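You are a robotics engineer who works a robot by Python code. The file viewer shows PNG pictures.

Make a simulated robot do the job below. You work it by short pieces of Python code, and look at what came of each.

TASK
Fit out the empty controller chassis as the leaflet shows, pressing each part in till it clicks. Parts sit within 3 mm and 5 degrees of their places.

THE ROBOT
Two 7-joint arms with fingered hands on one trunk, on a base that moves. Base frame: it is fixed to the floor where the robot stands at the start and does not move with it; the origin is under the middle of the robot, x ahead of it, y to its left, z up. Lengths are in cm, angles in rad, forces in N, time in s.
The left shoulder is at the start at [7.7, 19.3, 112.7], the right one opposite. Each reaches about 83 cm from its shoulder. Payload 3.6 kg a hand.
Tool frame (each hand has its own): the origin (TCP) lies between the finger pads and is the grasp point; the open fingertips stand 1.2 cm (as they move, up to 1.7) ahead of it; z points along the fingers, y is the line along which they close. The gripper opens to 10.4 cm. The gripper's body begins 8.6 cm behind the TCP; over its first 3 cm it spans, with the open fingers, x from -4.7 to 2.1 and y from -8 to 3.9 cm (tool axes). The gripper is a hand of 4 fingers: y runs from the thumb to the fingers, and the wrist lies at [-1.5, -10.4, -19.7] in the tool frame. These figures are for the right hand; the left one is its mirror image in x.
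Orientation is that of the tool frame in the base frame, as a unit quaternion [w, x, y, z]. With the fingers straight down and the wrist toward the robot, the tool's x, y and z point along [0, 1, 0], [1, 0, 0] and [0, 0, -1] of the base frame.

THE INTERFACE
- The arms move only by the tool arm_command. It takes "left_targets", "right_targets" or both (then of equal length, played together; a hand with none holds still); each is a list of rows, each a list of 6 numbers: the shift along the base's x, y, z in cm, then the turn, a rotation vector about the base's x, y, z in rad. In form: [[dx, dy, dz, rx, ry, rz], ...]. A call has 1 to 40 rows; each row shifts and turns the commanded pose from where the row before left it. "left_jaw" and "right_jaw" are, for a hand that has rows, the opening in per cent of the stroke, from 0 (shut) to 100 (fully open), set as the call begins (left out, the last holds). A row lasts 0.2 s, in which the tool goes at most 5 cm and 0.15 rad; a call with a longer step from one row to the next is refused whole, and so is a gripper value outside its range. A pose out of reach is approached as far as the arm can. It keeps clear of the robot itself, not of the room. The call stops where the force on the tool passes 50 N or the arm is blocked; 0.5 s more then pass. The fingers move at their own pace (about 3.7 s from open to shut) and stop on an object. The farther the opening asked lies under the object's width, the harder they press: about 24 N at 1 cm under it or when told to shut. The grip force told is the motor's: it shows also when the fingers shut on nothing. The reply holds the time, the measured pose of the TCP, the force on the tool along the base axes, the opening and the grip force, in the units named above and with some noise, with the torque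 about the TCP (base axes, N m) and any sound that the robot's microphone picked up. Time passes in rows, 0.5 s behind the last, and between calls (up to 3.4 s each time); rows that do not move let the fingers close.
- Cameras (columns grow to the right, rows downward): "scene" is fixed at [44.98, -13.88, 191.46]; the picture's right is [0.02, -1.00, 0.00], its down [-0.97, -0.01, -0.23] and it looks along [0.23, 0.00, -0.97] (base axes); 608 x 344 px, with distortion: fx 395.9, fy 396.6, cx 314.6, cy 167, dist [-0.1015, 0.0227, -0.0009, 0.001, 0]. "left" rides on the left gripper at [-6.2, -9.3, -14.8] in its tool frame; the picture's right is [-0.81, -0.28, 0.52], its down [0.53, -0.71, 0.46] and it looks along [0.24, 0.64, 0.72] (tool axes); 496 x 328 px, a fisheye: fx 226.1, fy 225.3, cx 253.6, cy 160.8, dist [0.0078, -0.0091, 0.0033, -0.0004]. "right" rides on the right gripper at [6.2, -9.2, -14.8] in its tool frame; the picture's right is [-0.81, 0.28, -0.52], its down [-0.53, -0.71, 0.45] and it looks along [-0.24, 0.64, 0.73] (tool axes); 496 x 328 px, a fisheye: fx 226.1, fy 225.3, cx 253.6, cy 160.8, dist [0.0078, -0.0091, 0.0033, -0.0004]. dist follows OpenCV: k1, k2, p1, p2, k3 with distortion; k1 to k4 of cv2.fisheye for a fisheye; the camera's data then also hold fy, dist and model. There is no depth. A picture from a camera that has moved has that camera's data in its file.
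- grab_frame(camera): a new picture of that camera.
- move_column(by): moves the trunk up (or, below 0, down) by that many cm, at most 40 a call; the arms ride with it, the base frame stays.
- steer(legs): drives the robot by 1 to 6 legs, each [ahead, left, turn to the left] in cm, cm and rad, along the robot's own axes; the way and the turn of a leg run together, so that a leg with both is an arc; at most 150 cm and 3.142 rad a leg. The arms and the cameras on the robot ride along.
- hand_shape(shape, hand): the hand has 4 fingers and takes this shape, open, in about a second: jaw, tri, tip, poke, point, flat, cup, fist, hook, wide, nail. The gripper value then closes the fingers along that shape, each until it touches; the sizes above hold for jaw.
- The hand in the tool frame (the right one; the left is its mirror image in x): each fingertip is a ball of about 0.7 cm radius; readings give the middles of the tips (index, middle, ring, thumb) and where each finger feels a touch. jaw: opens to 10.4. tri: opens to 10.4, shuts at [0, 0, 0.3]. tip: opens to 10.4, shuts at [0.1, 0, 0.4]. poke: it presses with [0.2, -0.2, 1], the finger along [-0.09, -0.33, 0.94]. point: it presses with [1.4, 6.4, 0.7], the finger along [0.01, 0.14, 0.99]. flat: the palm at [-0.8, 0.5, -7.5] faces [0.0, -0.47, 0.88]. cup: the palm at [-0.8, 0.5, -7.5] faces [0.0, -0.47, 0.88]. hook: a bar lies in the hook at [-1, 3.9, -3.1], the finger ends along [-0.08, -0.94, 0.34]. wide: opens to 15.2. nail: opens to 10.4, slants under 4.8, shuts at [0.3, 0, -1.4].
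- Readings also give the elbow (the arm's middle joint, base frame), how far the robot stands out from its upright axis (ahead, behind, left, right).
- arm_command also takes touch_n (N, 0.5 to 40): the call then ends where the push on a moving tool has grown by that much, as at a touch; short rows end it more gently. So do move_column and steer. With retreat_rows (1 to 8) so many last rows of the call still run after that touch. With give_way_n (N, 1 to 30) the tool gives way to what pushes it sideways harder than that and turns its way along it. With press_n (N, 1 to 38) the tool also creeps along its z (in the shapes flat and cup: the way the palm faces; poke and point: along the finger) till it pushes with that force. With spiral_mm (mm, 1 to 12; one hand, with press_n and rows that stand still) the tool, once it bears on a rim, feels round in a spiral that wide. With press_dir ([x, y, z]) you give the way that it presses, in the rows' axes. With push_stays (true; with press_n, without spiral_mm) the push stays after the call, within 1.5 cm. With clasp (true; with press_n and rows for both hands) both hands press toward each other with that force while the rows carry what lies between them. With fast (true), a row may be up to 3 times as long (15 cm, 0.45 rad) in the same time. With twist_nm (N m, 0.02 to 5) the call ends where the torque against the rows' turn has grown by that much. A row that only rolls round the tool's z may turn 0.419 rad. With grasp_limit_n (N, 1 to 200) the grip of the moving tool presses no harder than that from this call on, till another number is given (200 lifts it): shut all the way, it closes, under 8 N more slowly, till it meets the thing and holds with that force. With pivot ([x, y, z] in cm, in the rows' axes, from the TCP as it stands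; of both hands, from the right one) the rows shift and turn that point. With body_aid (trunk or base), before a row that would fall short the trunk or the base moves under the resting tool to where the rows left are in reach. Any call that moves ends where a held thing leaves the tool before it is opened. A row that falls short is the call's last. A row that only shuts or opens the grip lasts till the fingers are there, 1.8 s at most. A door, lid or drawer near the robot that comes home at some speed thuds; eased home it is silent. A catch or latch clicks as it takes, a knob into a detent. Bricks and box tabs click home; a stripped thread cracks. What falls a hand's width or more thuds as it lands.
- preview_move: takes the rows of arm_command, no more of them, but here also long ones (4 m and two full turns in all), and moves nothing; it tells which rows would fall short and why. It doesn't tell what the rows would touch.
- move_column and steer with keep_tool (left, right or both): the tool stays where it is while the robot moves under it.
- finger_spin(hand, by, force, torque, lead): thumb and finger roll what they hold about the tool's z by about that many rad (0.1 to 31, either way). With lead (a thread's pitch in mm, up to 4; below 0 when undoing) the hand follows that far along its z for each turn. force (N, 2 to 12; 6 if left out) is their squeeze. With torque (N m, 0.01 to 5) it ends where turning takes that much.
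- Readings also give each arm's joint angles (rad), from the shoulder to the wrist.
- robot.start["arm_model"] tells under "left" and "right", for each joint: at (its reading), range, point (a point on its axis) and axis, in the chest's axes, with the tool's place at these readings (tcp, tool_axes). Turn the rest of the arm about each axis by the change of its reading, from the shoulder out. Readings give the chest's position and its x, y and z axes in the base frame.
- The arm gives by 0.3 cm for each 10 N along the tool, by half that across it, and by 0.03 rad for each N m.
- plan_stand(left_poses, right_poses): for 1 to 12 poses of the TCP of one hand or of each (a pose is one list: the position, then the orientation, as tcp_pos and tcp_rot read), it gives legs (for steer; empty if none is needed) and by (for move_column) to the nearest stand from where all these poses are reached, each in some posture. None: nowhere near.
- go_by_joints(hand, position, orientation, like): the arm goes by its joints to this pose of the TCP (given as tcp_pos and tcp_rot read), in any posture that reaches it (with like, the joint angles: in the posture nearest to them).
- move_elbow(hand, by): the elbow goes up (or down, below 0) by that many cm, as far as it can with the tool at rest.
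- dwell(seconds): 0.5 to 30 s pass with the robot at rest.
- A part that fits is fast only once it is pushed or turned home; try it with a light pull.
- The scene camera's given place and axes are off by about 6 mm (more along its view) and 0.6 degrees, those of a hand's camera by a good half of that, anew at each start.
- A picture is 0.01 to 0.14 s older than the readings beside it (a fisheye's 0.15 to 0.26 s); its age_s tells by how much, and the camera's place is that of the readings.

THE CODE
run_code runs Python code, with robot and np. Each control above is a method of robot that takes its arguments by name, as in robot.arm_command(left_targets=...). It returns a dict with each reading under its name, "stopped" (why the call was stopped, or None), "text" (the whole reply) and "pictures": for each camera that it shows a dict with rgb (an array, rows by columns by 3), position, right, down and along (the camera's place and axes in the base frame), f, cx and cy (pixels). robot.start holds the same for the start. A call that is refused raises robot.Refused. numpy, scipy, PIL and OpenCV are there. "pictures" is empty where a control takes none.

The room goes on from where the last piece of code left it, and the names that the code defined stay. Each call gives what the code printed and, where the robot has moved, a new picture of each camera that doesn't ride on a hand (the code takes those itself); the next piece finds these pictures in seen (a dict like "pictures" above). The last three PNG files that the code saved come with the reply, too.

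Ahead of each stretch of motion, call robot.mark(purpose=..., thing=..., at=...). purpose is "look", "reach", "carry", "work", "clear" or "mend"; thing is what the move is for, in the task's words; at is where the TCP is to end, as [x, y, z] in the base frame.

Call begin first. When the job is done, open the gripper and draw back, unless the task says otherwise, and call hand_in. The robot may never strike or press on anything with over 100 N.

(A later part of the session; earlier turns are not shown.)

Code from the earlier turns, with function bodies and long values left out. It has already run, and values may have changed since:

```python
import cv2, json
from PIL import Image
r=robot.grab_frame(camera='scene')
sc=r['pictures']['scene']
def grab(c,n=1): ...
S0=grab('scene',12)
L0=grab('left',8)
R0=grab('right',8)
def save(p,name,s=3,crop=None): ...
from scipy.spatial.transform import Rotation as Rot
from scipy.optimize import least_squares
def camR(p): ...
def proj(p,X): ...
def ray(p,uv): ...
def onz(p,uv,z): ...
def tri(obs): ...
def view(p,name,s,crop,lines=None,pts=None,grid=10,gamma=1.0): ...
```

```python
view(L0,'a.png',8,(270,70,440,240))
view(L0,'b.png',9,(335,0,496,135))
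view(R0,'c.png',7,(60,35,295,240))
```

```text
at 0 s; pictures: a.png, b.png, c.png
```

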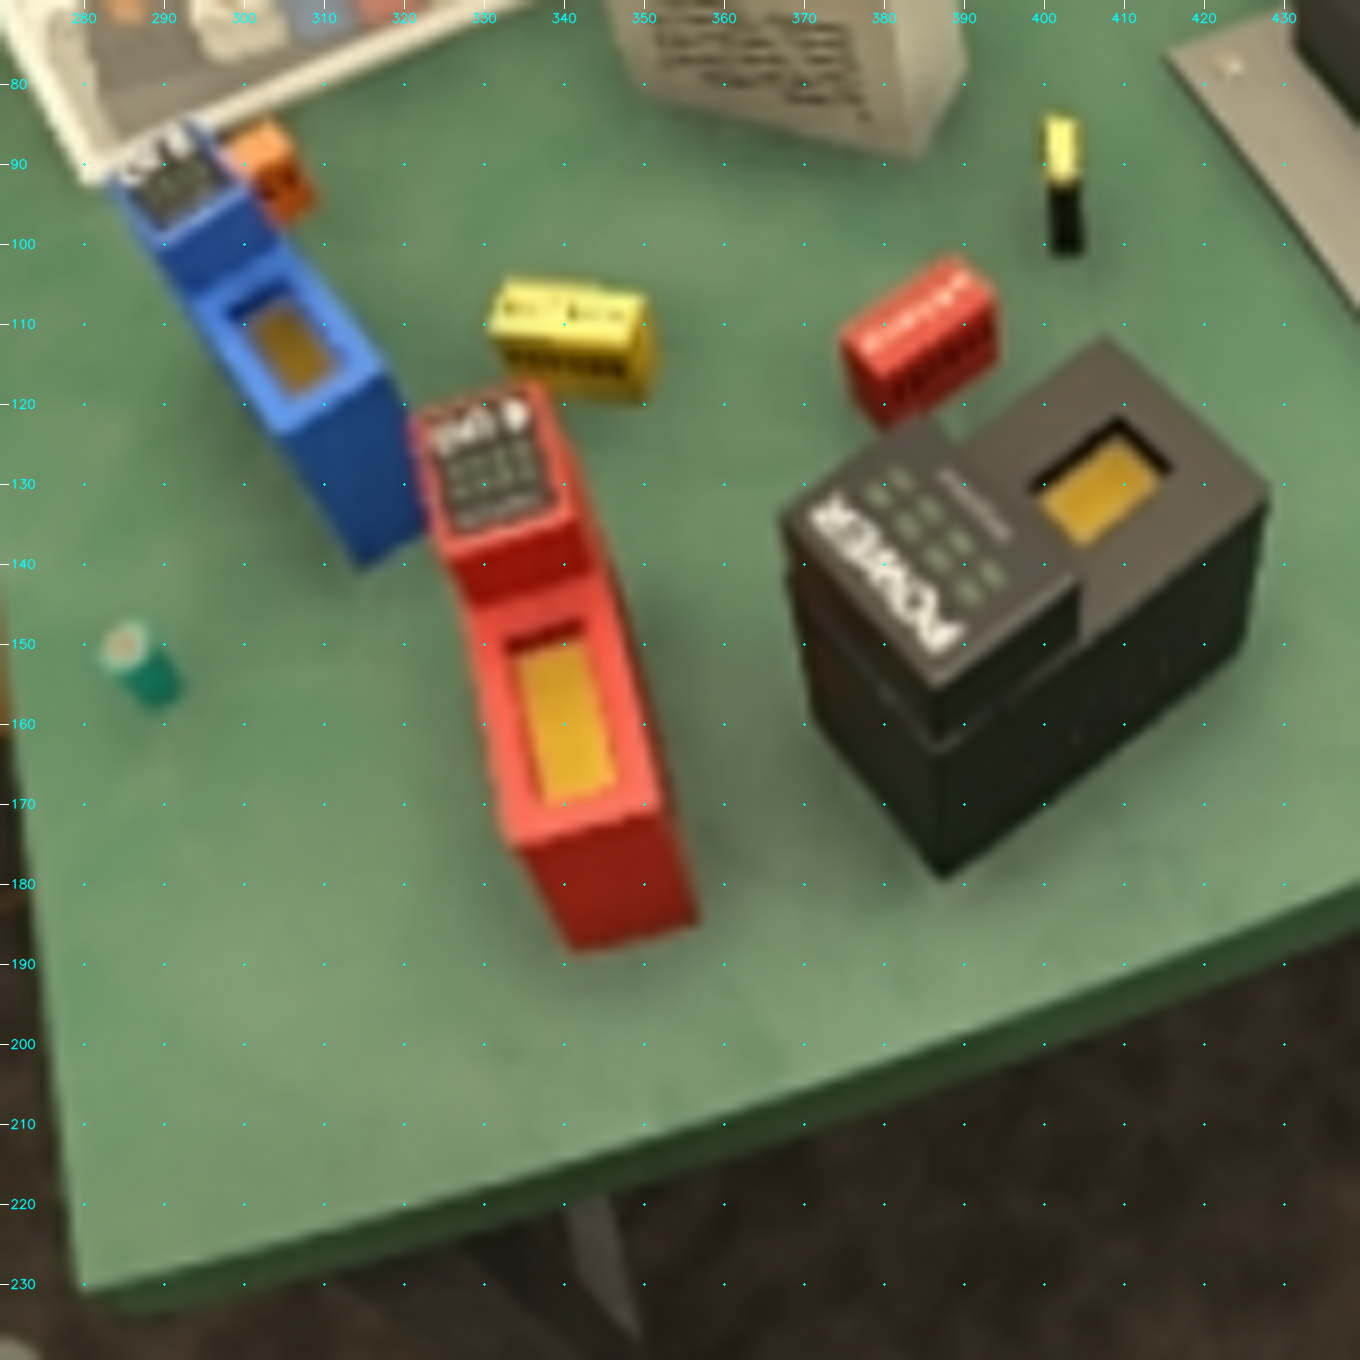

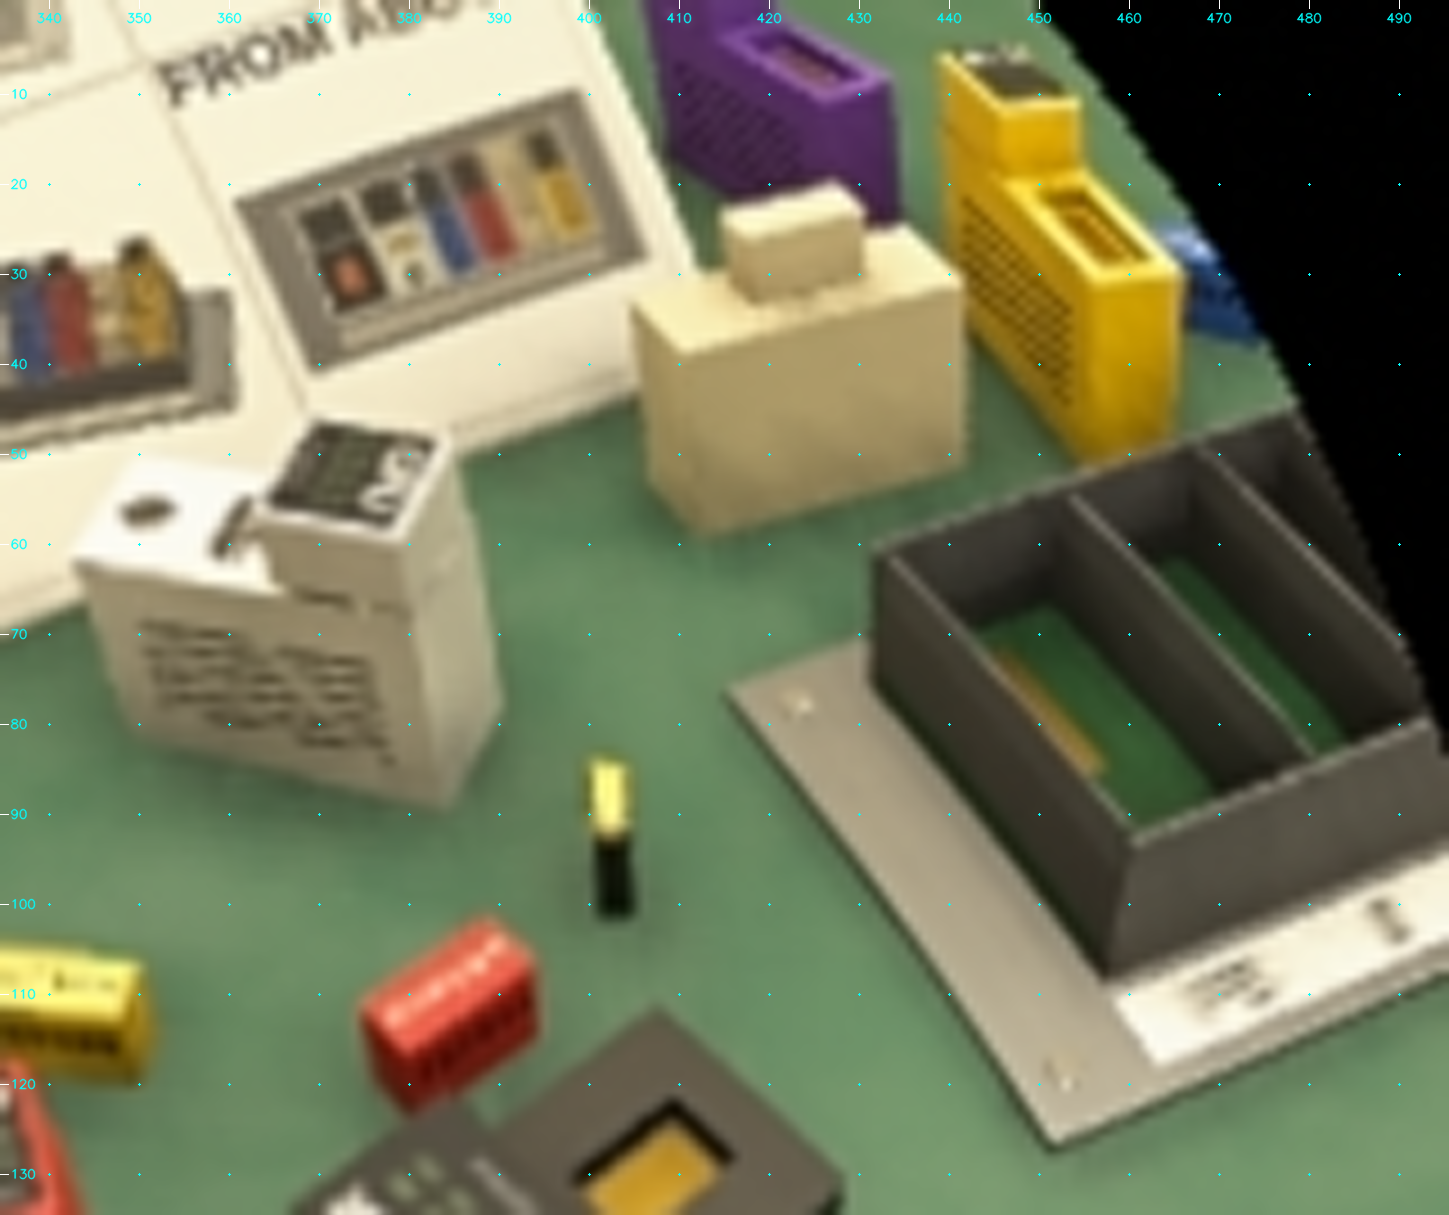

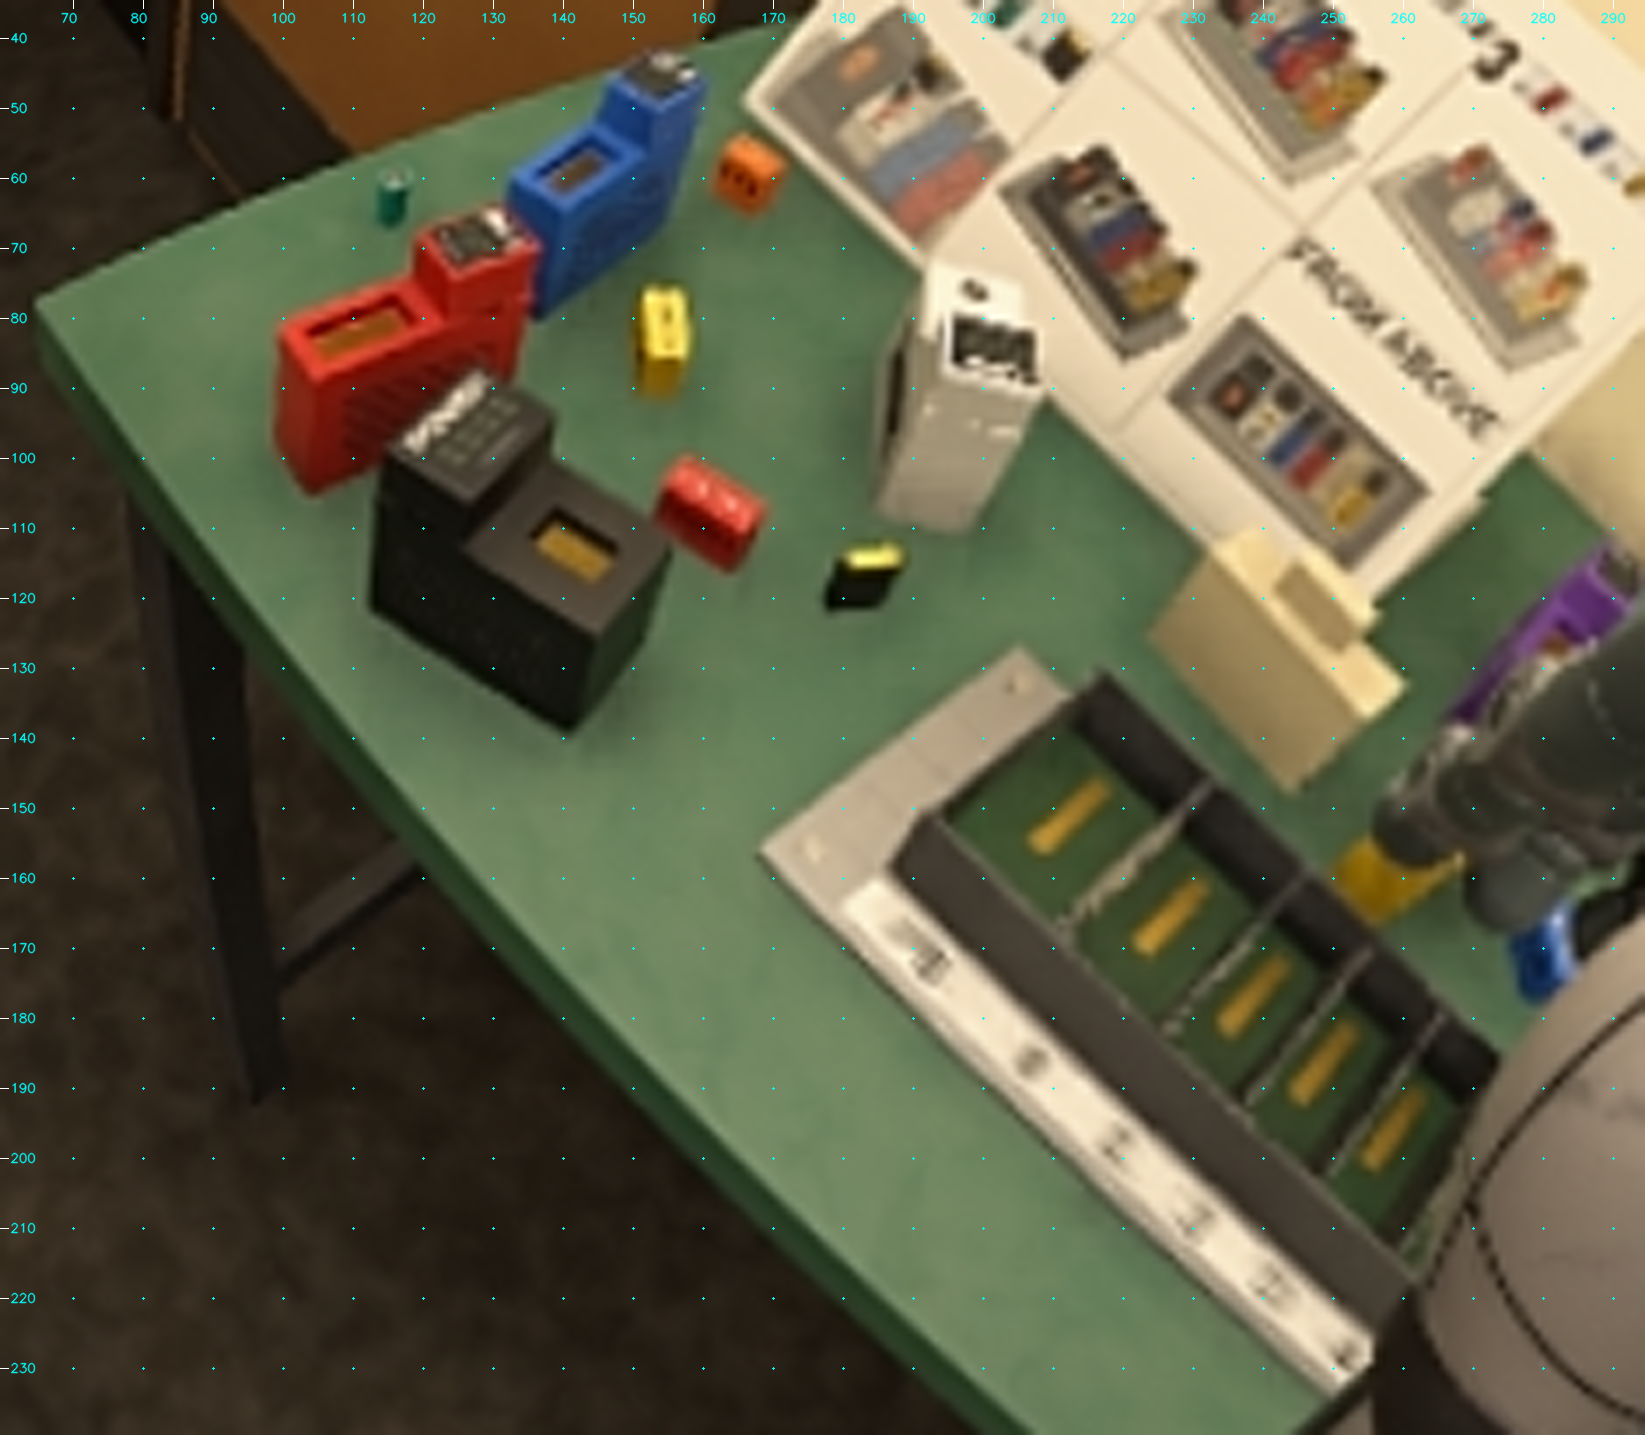

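```python
def cv(crop,s): return lambda X,Y:(crop[0]+(X+.5)/s-.5,crop[1]+(Y+.5)/s-.5)
Sa=cv((195,80),10);Sb=cv((310,130),9);Sc=cv((345,58),11);La=cv((270,70),8);Lb=cv((335,0),9);Rc=cv((60,35),7)
P0={
'plFL':(Sb(241,154),Lb(724,690),Rc(1021,646)),
'plNL':(Sb(107,649),Lb(1056,1145),Rc(759,850)),
'pw1':(Sa(555,1187),La(937,682),Rc(383,447)),
'pw2':(Sa(553,984),La(781,517),Rc(478,367)),
'pw3':(Sa(714,1187),La(1078,574),Rc(464,502)),
'pw4':(Sa(712,981),La(930,415),Rc(556,415)),
'pw5':(Sa(951,1197),La(1270,490),Rc(596,630)),
'pw6':(Sa(948,990),La(1105,337),Rc(674,540)),
'pw7':(Sa(603,1240),La(944,880),Rc(371,607)),
'pw8':(Sa(960,1232),La(1243,650),Rc(570,735)),
'r1':(Sa(246,1068),La(508,846),Rc(279,325)),
'r2':(Sa(360,1108),La(660,808),Rc(316,375)),
'r3':(Sa(412,1148),La(701,921),Rc(312,497)),
'r4':(Sa(484,730),La(541,381),Rc(541,238)),
'b1':(Sa(302,575),La(281,433),Rc(507,177)),
'b2':(Sa(425,580),La(386,375),Rc(548,211)),
'bat':(Sa(103,604),La(124,646),Rc(394,179)),
'card':(Sa(1164,738),La(1061,149),Rc(873,557)),
'k1':(Sc(108,712),Lb(683,352),Rc(1210,545)),
'k2':(Sc(492,838),Lb(962,277),Rc(1367,717)),
'k3':(Sc(538,718),Lb(906,228),Rc(1407,685)),
'k4':(Sc(447,919),Lb(966,462),Rc(1292,795)),
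'k5':(Sc(88,795),Lb(703,537),Rc(1147,635)),
'tab':((173.3,193.6),La(80,1292),Rc(36,302)),
'cgFL':(Sb(358,198),Lb(873,547),Rc(1104,668)),
'cgNL':(Sb(262,551),Lb(1134,846),Rc(918,820)),
}
for k,v in P0.items(): print(k,*tri(list(zip([S0,L0,R0],v))))
def adj(p,d):
    q=dict(p); R=camR(p); U,_,V=np.linalg.svd(R); R=U@V
    q['position']=p['position']+np.array(d[:3])@R
    R2=Rot.from_rotvec(d[3:6]).as_matrix().T@R
    q['right'],q['down'],q['along']=R2
    return q
X0=np.array([tri(list(zip([S0,L0,R0],v)))[0] for v in P0.values()]); UV=np.array(list(P0.values()))
sig=np.r_[[.4,.4,.7],[.007]*3,[.22]*3,[.004]*3,[.22]*3,[.004]*3]
def res(x):
    X=x[18:].reshape(-1,3)
    return np.concatenate([((proj(adj(p,x[6*i:6*i+6]),X)-UV[:,i])/.35).ravel() for i,p in enumerate([S0,L0,R0])]+[x[:18]/sig])
o=least_squares(res,np.r_[np.zeros(18),X0.ravel()])
print(o.x[:18].reshape(3,6),np.std(o.fun[:-18])*.35)
for k,X in zip(P0,o.x[18:].reshape(-1,3)): print(k,X)
CAL={'scene':o.x[:6].copy(),'left':o.x[6:12].copy(),'right':o.x[12:18].copy()}
```

```text
plFL [ 74.32  -19.499  89.326] [[0.9, 0.4], [-0.3, 0.6], [-0.0, -0.7]]
plNL [ 59.479 -15.68   89.402] [[0.9, 0.2], [-0.2, 0.7], [-0.2, -0.8]]
pw1 [58.991  1.448 97.755] [[1.5, -0.4], [0.1, 2.1], [-0.3, -1.2]]
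pw2 [63.994  1.661 97.482] [[2.0, -0.4], [-0.3, 1.5], [-0.8, -1.2]]
pw3 [59.076 -2.166 97.702] [[0.6, -0.5], [0.8, 2.0], [0.2, -1.0]]
pw4 [63.931 -2.075 97.75 ] [[1.3, 0.2], [-0.5, 1.0], [-0.2, -0.9]]
pw5 [59.241 -7.724 95.445] [[0.7, -0.4], [0.4, 0.9], [-0.3, -0.6]]
pw6 [64.364 -7.535 95.271] [[0.9, -0.1], [0.3, 1.4], [0.1, -1.0]]
pw7 [58.947  1.544 89.072] [[1.5, -0.5], [-0.1, 1.1], [-0.7, -0.8]]
pw8 [59.201 -7.661 89.187] [[1.0, -0.2], [-0.0, 0.7], [-0.4, -0.6]]
r1 [62.27   9.663 95.411] [[1.6, -0.8], [0.0, 1.6], [-0.7, -0.9]]
r2 [61.219  6.73  95.571] [[1.5, -0.6], [-0.3, 1.0], [-0.8, -0.6]]
r3 [61.312  6.681 89.109] [[1.5, -0.7], [-0.0, 1.3], [-0.7, -0.8]]
r4 [70.032  3.761 98.006] [[1.3, 0.3], [-1.2, 0.2], [-0.4, -0.3]]
b1 [74.813  8.986 95.44 ] [[2.0, -0.0], [-0.7, 1.7], [-0.1, -1.2]]
b2 [74.534  6.098 95.459] [[0.8, 0.6], [-0.7, 1.6], [0.9, -0.9]]
bat [75.301 15.326 91.323] [[1.8, -0.3], [-0.5, 1.6], [-0.1, -0.9]]
card [ 71.725 -12.793  91.841] [[1.0, 0.3], [-0.2, 0.9], [-0.0, -0.9]]
k1 [ 79.102 -23.682  95.381] [[0.5, 0.5], [-0.3, 0.6], [0.4, -0.6]]
k2 [ 76.223 -32.626  95.181] [[0.5, 0.6], [-0.2, 0.9], [0.5, -0.9]]
k3 [ 79.177 -33.768  95.061] [[0.3, 0.8], [-0.6, 0.3], [0.5, -0.4]]
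k4 [ 76.13  -32.658  89.001] [[0.6, 0.6], [-0.2, 0.7], [0.4, -0.8]]
k5 [ 79.146 -23.832  89.086] [[0.6, 0.6], [-0.4, 0.6], [0.4, -0.6]]
tab [61.314 23.683 88.629] [[1.3, -0.9], [-0.3, 1.3], [-0.4, -0.4]]
cgFL [ 71.756 -22.625  93.823] [[1.1, 0.5], [-0.1, 1.0], [0.1, -1.2]]
cgNL [ 61.543 -19.934  93.716] [[1.1, 0.7], [-0.1, 1.8], [0.6, -1.8]]
[[ 0.113 -0.148  0.688 -0.     0.002  0.006]
 [ 0.092  0.17   0.113  0.    -0.004 -0.   ]
 [ 0.149 -0.125 -0.179 -0.     0.001  0.   ]] 0.30463443181614624
plFL [ 74.615 -19.637  88.985]
plNL [ 59.738 -15.781  88.988]
pw1 [59.24   1.409 97.545]
pw2 [64.236  1.615 97.261]
pw3 [59.366 -2.194 97.437]
pw4 [64.162 -2.137 97.488]
pw5 [59.505 -7.769 95.1  ]
pw6 [64.65  -7.604 94.98 ]
pw7 [59.201  1.531 88.752]
pw8 [59.462 -7.711 88.789]
r1 [62.51   9.653 95.222]
r2 [61.438  6.72  95.329]
r3 [61.568  6.677 88.84 ]
r4 [70.276  3.702 97.693]
b1 [75.045  8.906 95.309]
b2 [74.822  6.005 95.245]
bat [75.528 15.255 91.209]
card [ 72.017 -12.899  91.527]
k1 [ 79.364 -23.842  95.128]
k2 [ 76.465 -32.799  94.938]
k3 [ 79.419 -33.963  94.796]
k4 [ 76.401 -32.844  88.688]
k5 [ 79.44  -23.999  88.766]
tab [61.471 23.586 88.645]
cgFL [ 72.029 -22.767  93.539]
cgNL [ 61.807 -20.067  93.404]
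at 0 s; pictures: none, as the robot has not moved
```

```python
from scipy.ndimage import map_coordinates, gaussian_filter
Sx=adj(S0,CAL['scene'])
def rect(pts,z):
    Q=onz(Sx,pts,z)[:,:2]; c=Q.mean(0); u=(Q[0]+Q[1]-Q[2]-Q[3])/2; v=(Q[0]+Q[3]-Q[1]-Q[2])/2
    return c.round(2),round(np.degrees(np.arctan2(u[1],u[0])),1),round(np.linalg.norm(u),2),round(np.linalg.norm(v),2)
print('plate',rect([Sb(241,154),Sb(1342,442),Sb(1246,955),Sb(107,649)],89.0))
print('cage',rect([Sb(358,198),Sb(1266,436),Sb(1194,799),Sb(262,551)],93.5))
print('strips',onz(Sx,[Sb(426,370),Sb(609,419),Sb(755,459),Sb(882,492),Sb(1008,524),Sb(1135,556)],89.1))
print('tor',rect([Sa(478,88),Sa(476,152),Sa(586,152),Sa(586,90)],91.2))
print('tye',rect([Sa(580,528),Sa(632,486),Sa(728,600),Sa(675,643)],91.2))
print('tre',rect([Sa(836,762),Sa(836,830),Sa(992,830),Sa(992,762)],91.2))
print('tbl',rect([Sc(940,852),Sc(1002,822),Sc(1095,965),Sc(1033,997)],91.2))
print('card',rect([Sa(1182,698),Sa(1206,718),Sa(1146,780),Sa(1123,757)],91.5))
print('cpu hump',rect([Sa(1103,490),Sa(1245,417),Sa(1175,293),Sa(1035,362)],97.5), onz(Sx,[Sa(927,220),Sa(1080,148),Sa(1025,224)],95.2))
print('yel',onz(Sx,[Sc(815,565),Sc(930,617),Sc(620,952),Sc(741,1005)],np.array([97.5,97.5,95.1,95.1])))
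print('pur',onz(Sx,[Sc(783,78),Sc(900,97),Sc(703,478),Sc(828,497)],np.array([97.5,97.5,95.1,95.1])))
print('blu',onz(Sx,[Sa(312,195),Sa(425,198),Sa(302,575),Sa(425,580)],np.array([97.5,97.5,95.2,95.2])))
print('blue sock',rect([Sa(336,398),Sa(412,400),Sa(404,556),Sa(328,553)],95.2))
print('leaflet',tri([(adj(S0,CAL['scene']),(234,75.5)),(adj(L0,CAL['left']),La(85,187)),(adj(R0,CAL['right']),Rc(742,95))]),tri([(Sx,(411.5,9)),(adj(R0,CAL['right']),(313.5,63))]), onz(Sx,[(378.5,111.5)],89))
```

```text
plate (array([ 62.93, -33.96]), np.float64(-14.5), np.float64(15.38), np.float64(33.68))
cage (array([ 63.63, -34.12]), np.float64(-15.0), np.float64(10.53), np.float64(26.51))
strips [[ 68.066 -25.011  89.1  ]
 [ 66.65  -30.352  89.1  ]
 [ 65.494 -34.606  89.1  ]
 [ 64.543 -38.308  89.1  ]
 [ 63.62  -41.985  89.1  ]
 [ 62.696 -45.698  89.1  ]]
tor (array([89.32,  4.55]), np.float64(89.6), np.float64(2.99), np.float64(1.85))
tye (array([76.72,  0.65]), np.float64(40.4), np.float64(4.12), np.float64(1.79))
tre (array([70.48, -6.4 ]), np.float64(90.5), np.float64(4.06), np.float64(1.82))
tbl (array([ 76.05, -46.24]), np.float64(29.7), np.float64(4.13), np.float64(1.76))
card (array([ 72.01, -12.89]), np.float64(-43.0), np.float64(2.24), np.float64(0.84))
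cpu hump (array([ 79.36, -12.23]), np.float64(-151.9), np.float64(3.75), np.float64(3.98)) [[ 84.816  -6.628  95.2  ]
 [ 86.851 -10.553  95.2  ]
 [ 84.724  -9.168  95.2  ]]
yel [[ 82.289 -40.022  97.5  ]
 [ 81.064 -42.625  97.5  ]
 [ 73.695 -35.63   95.1  ]
 [ 72.463 -38.381  95.1  ]]
pur [[ 94.612 -39.992  97.5  ]
 [ 94.18  -42.776  97.5  ]
 [ 85.392 -38.133  95.1  ]
 [ 84.963 -41.102  95.1  ]]
blu [[84.478  8.885 97.5  ]
 [84.402  5.981 97.5  ]
 [75.106  9.027 95.2  ]
 [74.994  5.867 95.2  ]]
blue sock (array([77.75,  7.44]), np.float64(0.7), np.float64(4.17), np.float64(1.96))
leaflet (array([94.897,  9.009, 89.655]), [[-0.2, -0.1], [-0.1, -0.6], [-0.4, 0.4]]) (array([ 99.368, -35.207, 114.524]), [[0.2, 0.0], [-0.1, -0.1]]) [[ 84.73  -31.227  89.   ]]
at 0 s; pictures: none, as the robot has not moved
```

```python
A=np.array; rad=np.radians; deg=np.degrees
G={'zt':A([88.7]),'mod':A([9.3,6.45,8.8,3.65]), # L,H,H2,hump len
 'wid':A([5.0,4.2,3.05]),'sock':A([-1.85,4.2,1.9]),'sockP':A([-1.85,3.1,1.9]),'cpuh':A([-3.1,1.3,-0.35,0.9,2.4]),
 'tab':A([3.6,1.2,8.6]),'term':A([4.1,1.8,2.5,3.0]),'cardd':A([2.25,.8,2.8]),'batd':A([1.2,2.5]),
 'plate':A([-8.4,7.0,16.85,0.3]),'cage':A([5.1,4.8,0.3,0.3,0.2]), # half u outer, top, wall, divider, clearance
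 'ch0':A([63.63,-34.12,rad(-14.5)]),
 'pw0':A([61.9,-3.05,rad(91)]),'cpu0':A([81.8,-10.85,rad(-152)]),'blu0':A([79.7,7.44,rad(0)]),'red0':A([66.35,6.65,rad(-19.5)]),'yel0':A([77.35,-39.15,rad(-26.5)]),'pur0':A([89.8,-40.5,rad(-10.5)]),'blk0':A([79.4,-27.85,rad(72)]),
 'tor0':A([89.32,4.55,rad(89.6)]),'tye0':A([76.72,.65,rad(40.4)]),'tre0':A([70.48,-6.4,rad(90.5)]),'tbl0':A([76.05,-46.24,rad(29.7)]),'card0':A([72.01,-12.89,rad(-43)]),'bat0':A([75.53,15.25,0.]),
 'c_scene':CAL['scene'].copy(),'c_left':CAL['left'].copy(),'c_right':CAL['right'].copy()}
PRI={'c_scene':(np.zeros(6),sig[:6]),'c_left':(np.zeros(6),sig[6:12]),'c_right':(np.zeros(6),sig[12:])}
def boxedges(lo,hi):
    E=[]
    for a in range(3):
        b,c=(a+1)%3,(a+2)%3
        for i in (lo,hi):
            for j in (lo,hi):
                p=np.zeros(3);p[b]=i[b];p[c]=j[c];q=p.copy();p[a]=lo[a];q[a]=hi[a];E.append((p,q))
    return E
def loop(P): return [(A(P[i],float),A(P[(i+1)%len(P)],float)) for i in range(len(P))]
def rectl(u,v,l,w,z): return loop([(u-l/2,v-w/2,z),(u+l/2,v-w/2,z),(u+l/2,v+w/2,z),(u-l/2,v+w/2,z)])
def circ(u,v,d,z,n=12): return loop([(u+d/2*np.cos(t),v+d/2*np.sin(t),z) for t in np.arange(n)*2*np.pi/n])
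def slots(G):
    w=G['wid'][[0,1,2,2,2,2]]+G['cage'][4]; d=G['cage'][3]; tot=w.sum()+5*d
    e=tot/2-np.r_[0,np.cumsum(w+d)[:-1]]
    return e-w/2,w,tot
def model(o,G):
    L,H,H2,hl=G['mod']
    if o in('pw','cpu','blu','red','yel','pur'):
        w=G['wid'][{'pw':0,'cpu':1}.get(o,2)]/2
        B=[(A([-L/2,-w,0]),A([L/2,w,H])),(A([L/2-hl,-w,0]),A([L/2,w,H2]))]
        pr=[(-L/2,0),(L/2,0),(L/2,H2),(L/2-hl,H2),(L/2-hl,H),(-L/2,H)]
        E=loop([(u,w,z) for u,z in pr])+loop([(u,-w,z) for u,z in pr])+[(A([u,-w,z]),A([u,w,z])) for u,z in pr]
        if o=='cpu':
            c=G['cpuh'];E+=circ(c[0],0,c[1],H)+rectl(c[2],0,c[3],c[4],H)
        else:
            s=G['sockP' if o=='pw' else 'sock'];E+=rectl(s[0],0,s[1],s[2],H)
    elif o=='blk':
        w=G['wid'][2]/2;t=G['tab']
        B=[(A([-L/2,-w,0]),A([L/2,w,H])),(A([-t[0]/2,-t[1]/2,H]),A([t[0]/2,t[1]/2,t[2]]))];E=boxedges(*B[0])+boxedges(*B[1])
    elif o in('tor','tye','tre','tbl','card'):
        l,w,h=G['cardd'] if o=='card' else G['term'][:3]
        if o=='tor': l=G['term'][3]
        B=[(A([-l/2,-w/2,0]),A([l/2,w/2,h]))];E=boxedges(*B[0])
    elif o=='bat':
        d,h=G['batd'];B=[(A([-d*.35,-d*.35,0]),A([d*.35,d*.35,h]))];E=circ(0,0,d,h)
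    elif o=='ch':
        p=G['plate'];c=G['cage'];vs,ws,tot=slots(G);hv=tot/2+c[2];z0=p[3];z1=c[1];ui=c[0]-c[2]
        B=[(A([p[0],-p[2],0]),A([p[1],p[2],z0])),(A([-c[0],-hv,z0]),A([-ui,hv,z1])),(A([ui,-hv,z0]),A([c[0],hv,z1])),(A([-c[0],-hv,z0]),A([c[0],-tot/2,z1])),(A([-c[0],tot/2,z0]),A([c[0],hv,z1]))]
        for i in range(5): B.append((A([-ui,vs[i]-ws[i]/2-c[3],z0]),A([ui,vs[i]-ws[i]/2,z1])))
        E=rectl((p[0]+p[1])/2,0,p[1]-p[0],2*p[2],z0)+boxedges(A([-c[0],-hv,z0]),A([c[0],hv,z1]))
        s=G['strip']
        for v,w in zip(vs,ws):
            E+=rectl(s[0],v,s[1],s[2],s[3])
        for v,w in zip(vs,ws): E+=rectl(0,v,2*ui,w,z1)
    return B,A(E)
G['strip']=A([2.0,4.8,0.9,0.4])
def Rz(a): return Rot.from_rotvec([0,0,a]).as_matrix()
def pose(key,G,V=None):
    g=G[key]
    if len(g)==3: return Rz(g[2]),A([g[0],g[1],G['zt'][0]])
    R=Rz(g[3])@Rot.from_rotvec([g[4],g[5],0]).as_matrix(); t=g[:3]
    if '@' in key:   # in the hand: levelled hand frame (x = tool y, y = tool x, z = -tool z)
        Rh,th=V['hand'][key.split('@')[1][0]]; return Rh@R,th+Rh@t
    return R,t
def vcam(V,G):
    p=adj(V['p'],G['c_'+V['cam']])
    if 'v_'+V['id'] in G: p=adj(p,G['v_'+V['id']])
    return p
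def occluded(C,X,WB,eps=0.03):
    occ=np.zeros(len(X),bool)
    for R,t,lo,hi in WB:
        c=(C-t)@R; d=(X-t)@R-c; d=np.where(abs(d)<1e-9,1e-9,d)
        t0=(lo+eps-c)/d;t1=(hi-eps-c)/d
        tn=np.minimum(t0,t1).max(1);tf=np.maximum(t0,t1).min(1)
        occ|=(tn<tf)&(tn<1)&(tf>0)
    return occ
def samples(V,G,step=2.0,objs=None,margin=1.5):
    p=vcam(V,G);WB=[];M={}
    for o,k in V['state'].items():
        B,E=model(o,G);R,t=pose(k,G,V);M[o]=(E,R,t);WB+=[(R,t,lo,hi) for lo,hi in B]
    out={};h,w=p['rgb'].shape[:2]
    for o,(E,R,t) in M.items():
        if objs is not None and o not in objs: continue
        a=proj(p,E[:,0]@R.T+t);b=proj(p,E[:,1]@R.T+t);ln=np.linalg.norm(a-b,axis=1)
        ei=[];tt=[]
        for i,l in enumerate(ln):
            if l<0.5: continue
            n=int(min(max((l-2*margin)/step,1),60)); m=min(margin/l,.5)
            ei+=[i]*n;tt+=list(m+(1-2*m)*(np.arange(n)+.5)/n)
        if not ei: continue
        ei=A(ei);tt=A(tt)[:,None]
        X=(E[ei,0]*(1-tt)+E[ei,1]*tt)@R.T+t;D=(E[ei,1]-E[ei,0])@R.T
        uv=proj(p,X);d=proj(p,X+D*1e-3)-uv;d/=np.linalg.norm(d,axis=1)[:,None];n=np.c_[-d[:,1],d[:,0]]
        ok=~occluded(p['position'],X,WB)&(uv[:,0]>4)&(uv[:,0]<w-5)&(uv[:,1]>4)&(uv[:,1]<h-5)
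        if V['cam']!='scene': ok&=np.hypot(uv[:,0]-p['cx'],uv[:,1]-p['cy'])<246
        if V.get('mask') is not None: ok&=~V['mask'][np.clip(uv[:,1].round().astype(int),0,h-1),np.clip(uv[:,0].round().astype(int),0,w-1)]
        if ok.any(): out[o]=(ei[ok],tt[ok],uv[ok],n[ok])
    return out
def measure(V,G,rng=2.5,objs=None,thr=5):
    if 'sm' not in V: V['sm']=gaussian_filter(V['p']['rgb'].astype(float),(.5,.5,0))
    S=samples(V,G);out={};ss=np.arange(-rng-.5,rng+.51,.25)
    if not S: return out
    allp=np.concatenate([s[2] for s in S.values()]);alln=np.concatenate([s[3] for s in S.values()]);allid=np.concatenate([s[0]+1000*i for i,s in enumerate(S.values())])
    for io,(o,(ei,tt,uv,n)) in enumerate(S.items()):
        if (objs is not None and o not in objs) or o in V.get('skip',()): continue
        tg=np.c_[n[:,1],-n[:,0]];I=0
        for k in(-.8,0,.8):
            Q=uv[:,None]+ss[None,:,None]*n[:,None]+k*tg[:,None]
            I=I+np.stack([map_coordinates(V['sm'][...,c],[Q[...,1],Q[...,0]],order=1,mode='nearest') for c in range(3)],-1)/3
        dI=I[:,4:]-I[:,:-4]; Y=dI@[.3,.59,.11]; g=np.sqrt(Y**2+0.25*((dI-Y[...,None])**2).mean(-1));s=ss[2:-2]
        j=(g*np.exp(-.5*(s/(rng*.9))**2)*np.c_[np.zeros(len(g)),(g[:,1:-1]>=g[:,2:])&(g[:,1:-1]>=g[:,:-2]),np.zeros(len(g))]).argmax(1)
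        r=np.arange(len(j));ok=(j>0)&(j<len(s)-1)&(g[r,j]>thr);j=np.clip(j,1,len(s)-2)
        den=g[r,j-1]-2*g[r,j]+g[r,j+1];off=s[j]+.25*np.clip(.5*(g[r,j-1]-g[r,j+1])/np.where(abs(den)<1e-9,-1e-9,den),-1,1)
        # drop samples with a parallel model edge close by
        dd=allp[None]-uv[:,None];close=(abs((dd*n[:,None]).sum(-1))<1.9)&(abs((dd*tg[:,None]).sum(-1))<2.5)&(abs(n@alln.T)>.95)&(allid[None]!=(ei+1000*io)[:,None])
        ok&=~close.any(1)
        if ok.any(): out[o]=(ei[ok],tt[ok],(uv+off[:,None]*n)[ok],n[ok],np.clip(g[r,j][ok]/20,.3,1))
    return out
def fit(views,free,rngs=(3,2,1.5),objs=None,verbose=True,sd=0.6):
    free=[k for k in free if k in G];sz=[len(G[k]) for k in free];ix=np.r_[0,np.cumsum(sz)]
    x00=np.concatenate([G[k] for k in free])
    def un(x):
        g=dict(G)
        for i,k in enumerate(free): g[k]=x[ix[i]:ix[i+1]]
        return g
    for rg in rngs:
        ms=[measure(V,G,rg,objs) for V in views]
        def res(x,parts=False):
            g=un(x);out=[];mc={};nm=[]
            for V,m in zip(views,ms):
                p=vcam(V,g)
                for o,(ei,tt,uv,n,w) in m.items():
                    if o not in mc: mc[o]=model(o,g)[1]
                    E=mc[o];R,t=pose(V['state'][o],g,V)
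                    e=((proj(p,(E[ei,0]*(1-tt)+E[ei,1]*tt)@R.T+t)-uv)*n).sum(1)
                    out.append(e if parts else w*np.sign(e)*np.sqrt(np.log1p((e/.5)**2))*.5/sd);nm.append((V['id'],o))
            if parts: return nm,out
            for i,k in enumerate(free):
                out.append((g[k]-PRI[k][0])/PRI[k][1] if k in PRI else (g[k]-x00[ix[i]:ix[i+1]])/.5)
            return np.concatenate(out)
        o=least_squares(res,np.concatenate([G[k] for k in free]),method='lm' if 0 else 'trf',max_nfev=8,x_scale='jac')
        G.update({k:v.copy() for k,v in un(o.x).items()})
    sg=np.sqrt(np.diag(np.linalg.inv(o.jac.T@o.jac)))
    if verbose:
        nm,rs=res(o.x,True)
        for V in views:
            e=[r for (i,_),r in zip(nm,rs) if i==V['id']]
            if e: e=np.concatenate(e);print(V['id'],len(e),'mad',round(np.median(abs(e)),2),end=' | ')
        print()
        for i,k in enumerate(free):
            if verbose is True or k in verbose: print(k,G[k],'+-',sg[ix[i]:ix[i+1]])
def over(V,name,s,crop,gamma=1.0,grid=0):
    im=view(V['p'],None,s,crop,grid=grid,gamma=gamma)
    for o,(ei,tt,uv,n) in samples(V,G,step=1.2,margin=0).items():
        for q in (uv-crop[:2]+.5)*s-.5: cv2.circle(im,(int(q[0]*16),int(q[1]*16)),14,(255,0,255),-1,cv2.LINE_AA,4)
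    if name: Image.fromarray(im).save(name)
    return im
OBJ=['ch','pw','cpu','blu','red','yel','pur','blk','tor','tye','tre','tbl','card','bat']
STATE={o:o+'0' for o in OBJ}
def pmask(polys,shape=(328,496)):
    m=np.zeros(shape,np.uint8)
    for P in polys: cv2.fillPoly(m,[A(P,np.int32)],1)
    return m>0
VS0=dict(id='S0',p=S0,cam='scene',state=dict(STATE));VL0=dict(id='L0',p=L0,cam='left',state=dict(STATE))
VR0=dict(id='R0',p=R0,cam='right',state=dict(STATE),mask=pmask([[(252,152),(270,130),(305,105),(496,100),(496,328),(215,328),(215,262),(250,232),(262,205),(275,178),(266,165)]]))
VIEWS=[VS0,VL0,VR0]
DIM=['zt','mod','wid','sock','sockP','cpuh','tab','term','cardd','batd','plate','cage','strip']
PRI['cage']=(A([5.1,4.8,.3,.3,.2]),A([.3,.3,.05,.05,.05]))
import time;t0=time.time()
fit(VIEWS,DIM+list(STATE.values())+['c_scene','c_left','c_right'],rngs=(2,1.5));print(time.time()-t0)
over(VS0,'a.png',6,(195,58,465,240));over(VL0,'b.png',6,(270,0,496,200));over(VR0,'c.png',6,(90,35,295,240))
```

```text
S0 741 mad 0.16 | L0 693 mad 0.22 | R0 551 mad 0.16 | 
zt [88.691] +- [0.223]
mod [9.365 6.352 8.517 3.73 ] +- [0.041 0.042 0.051 0.032]
wid [5.28  4.341 3.129] +- [0.039 0.046 0.027]
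sock [-1.921  4.024  1.675] +- [0.044 0.079 0.045]
sockP [-1.965  2.843  1.866] +- [0.052 0.096 0.057]
cpuh [-3.475  1.287 -0.783  1.098  2.495] +- [0.066 0.079 0.121 0.229 0.181]
tab [3.755 1.316 8.718] +- [0.309 0.077 0.072]
term [3.883 1.784 2.508 2.613] +- [0.079 0.044 0.061 0.149]
cardd [2.261 0.821 2.808] +- [0.128 0.088 0.121]
batd [1.365 2.225] +- [0.069 0.15 ]
plate [-8.33   6.937 16.79   0.413] +- [0.098 0.107 0.063 0.064]
cage [5.269 4.882 0.293 0.281 0.178] +- [0.094 0.144 0.049 0.045 0.042]
strip [2.  4.8 0.9 0.4] +- [0.5 0.5 0.5 0.5]
ch0 [ 63.509 -34.156  -0.257] +- [0.148 0.139 0.003]
pw0 [61.908 -3.13   1.605] +- [0.104 0.106 0.005]
cpu0 [ 81.683 -10.926  -2.652] +- [0.129 0.113 0.006]
blu0 [79.755  7.336  0.004] +- [0.134 0.127 0.008]
red0 [66.4    6.606 -0.33 ] +- [0.113 0.119 0.007]
yel0 [ 77.309 -39.278  -0.476] +- [0.142 0.152 0.01 ]
pur0 [ 89.655 -40.492  -0.195] +- [0.166 0.163 0.011]
blk0 [ 79.676 -27.958   1.236] +- [0.138 0.173 0.01 ]
tor0 [89.273  4.522  1.523] +- [0.161 0.15  0.096]
tye0 [76.753  0.565  0.694] +- [0.136 0.123 0.035]
tre0 [70.499 -6.478  1.588] +- [0.114 0.115 0.031]
tbl0 [ 75.883 -46.254   0.517] +- [0.178 0.18  0.056]
card0 [ 71.926 -12.972  -0.808] +- [0.134 0.118 0.076]
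bat0 [75.579 15.224  0.003] +- [0.159 0.149 0.5  ]
c_scene [ 0.084 -0.193  0.879 -0.001  0.003  0.008] +- [0.271 0.27  0.26  0.003 0.003 0.002]
c_left [ 0.028  0.238  0.18  -0.001  0.001 -0.004] +- [0.136 0.144 0.141 0.002 0.002 0.002]
c_right [ 0.14  -0.195 -0.228 -0.001  0.003 -0.005] +- [0.15  0.155 0.155 0.002 0.002 0.002]
6.138458967208862
at 0 s; pictures: a.png, b.png, c.png
```

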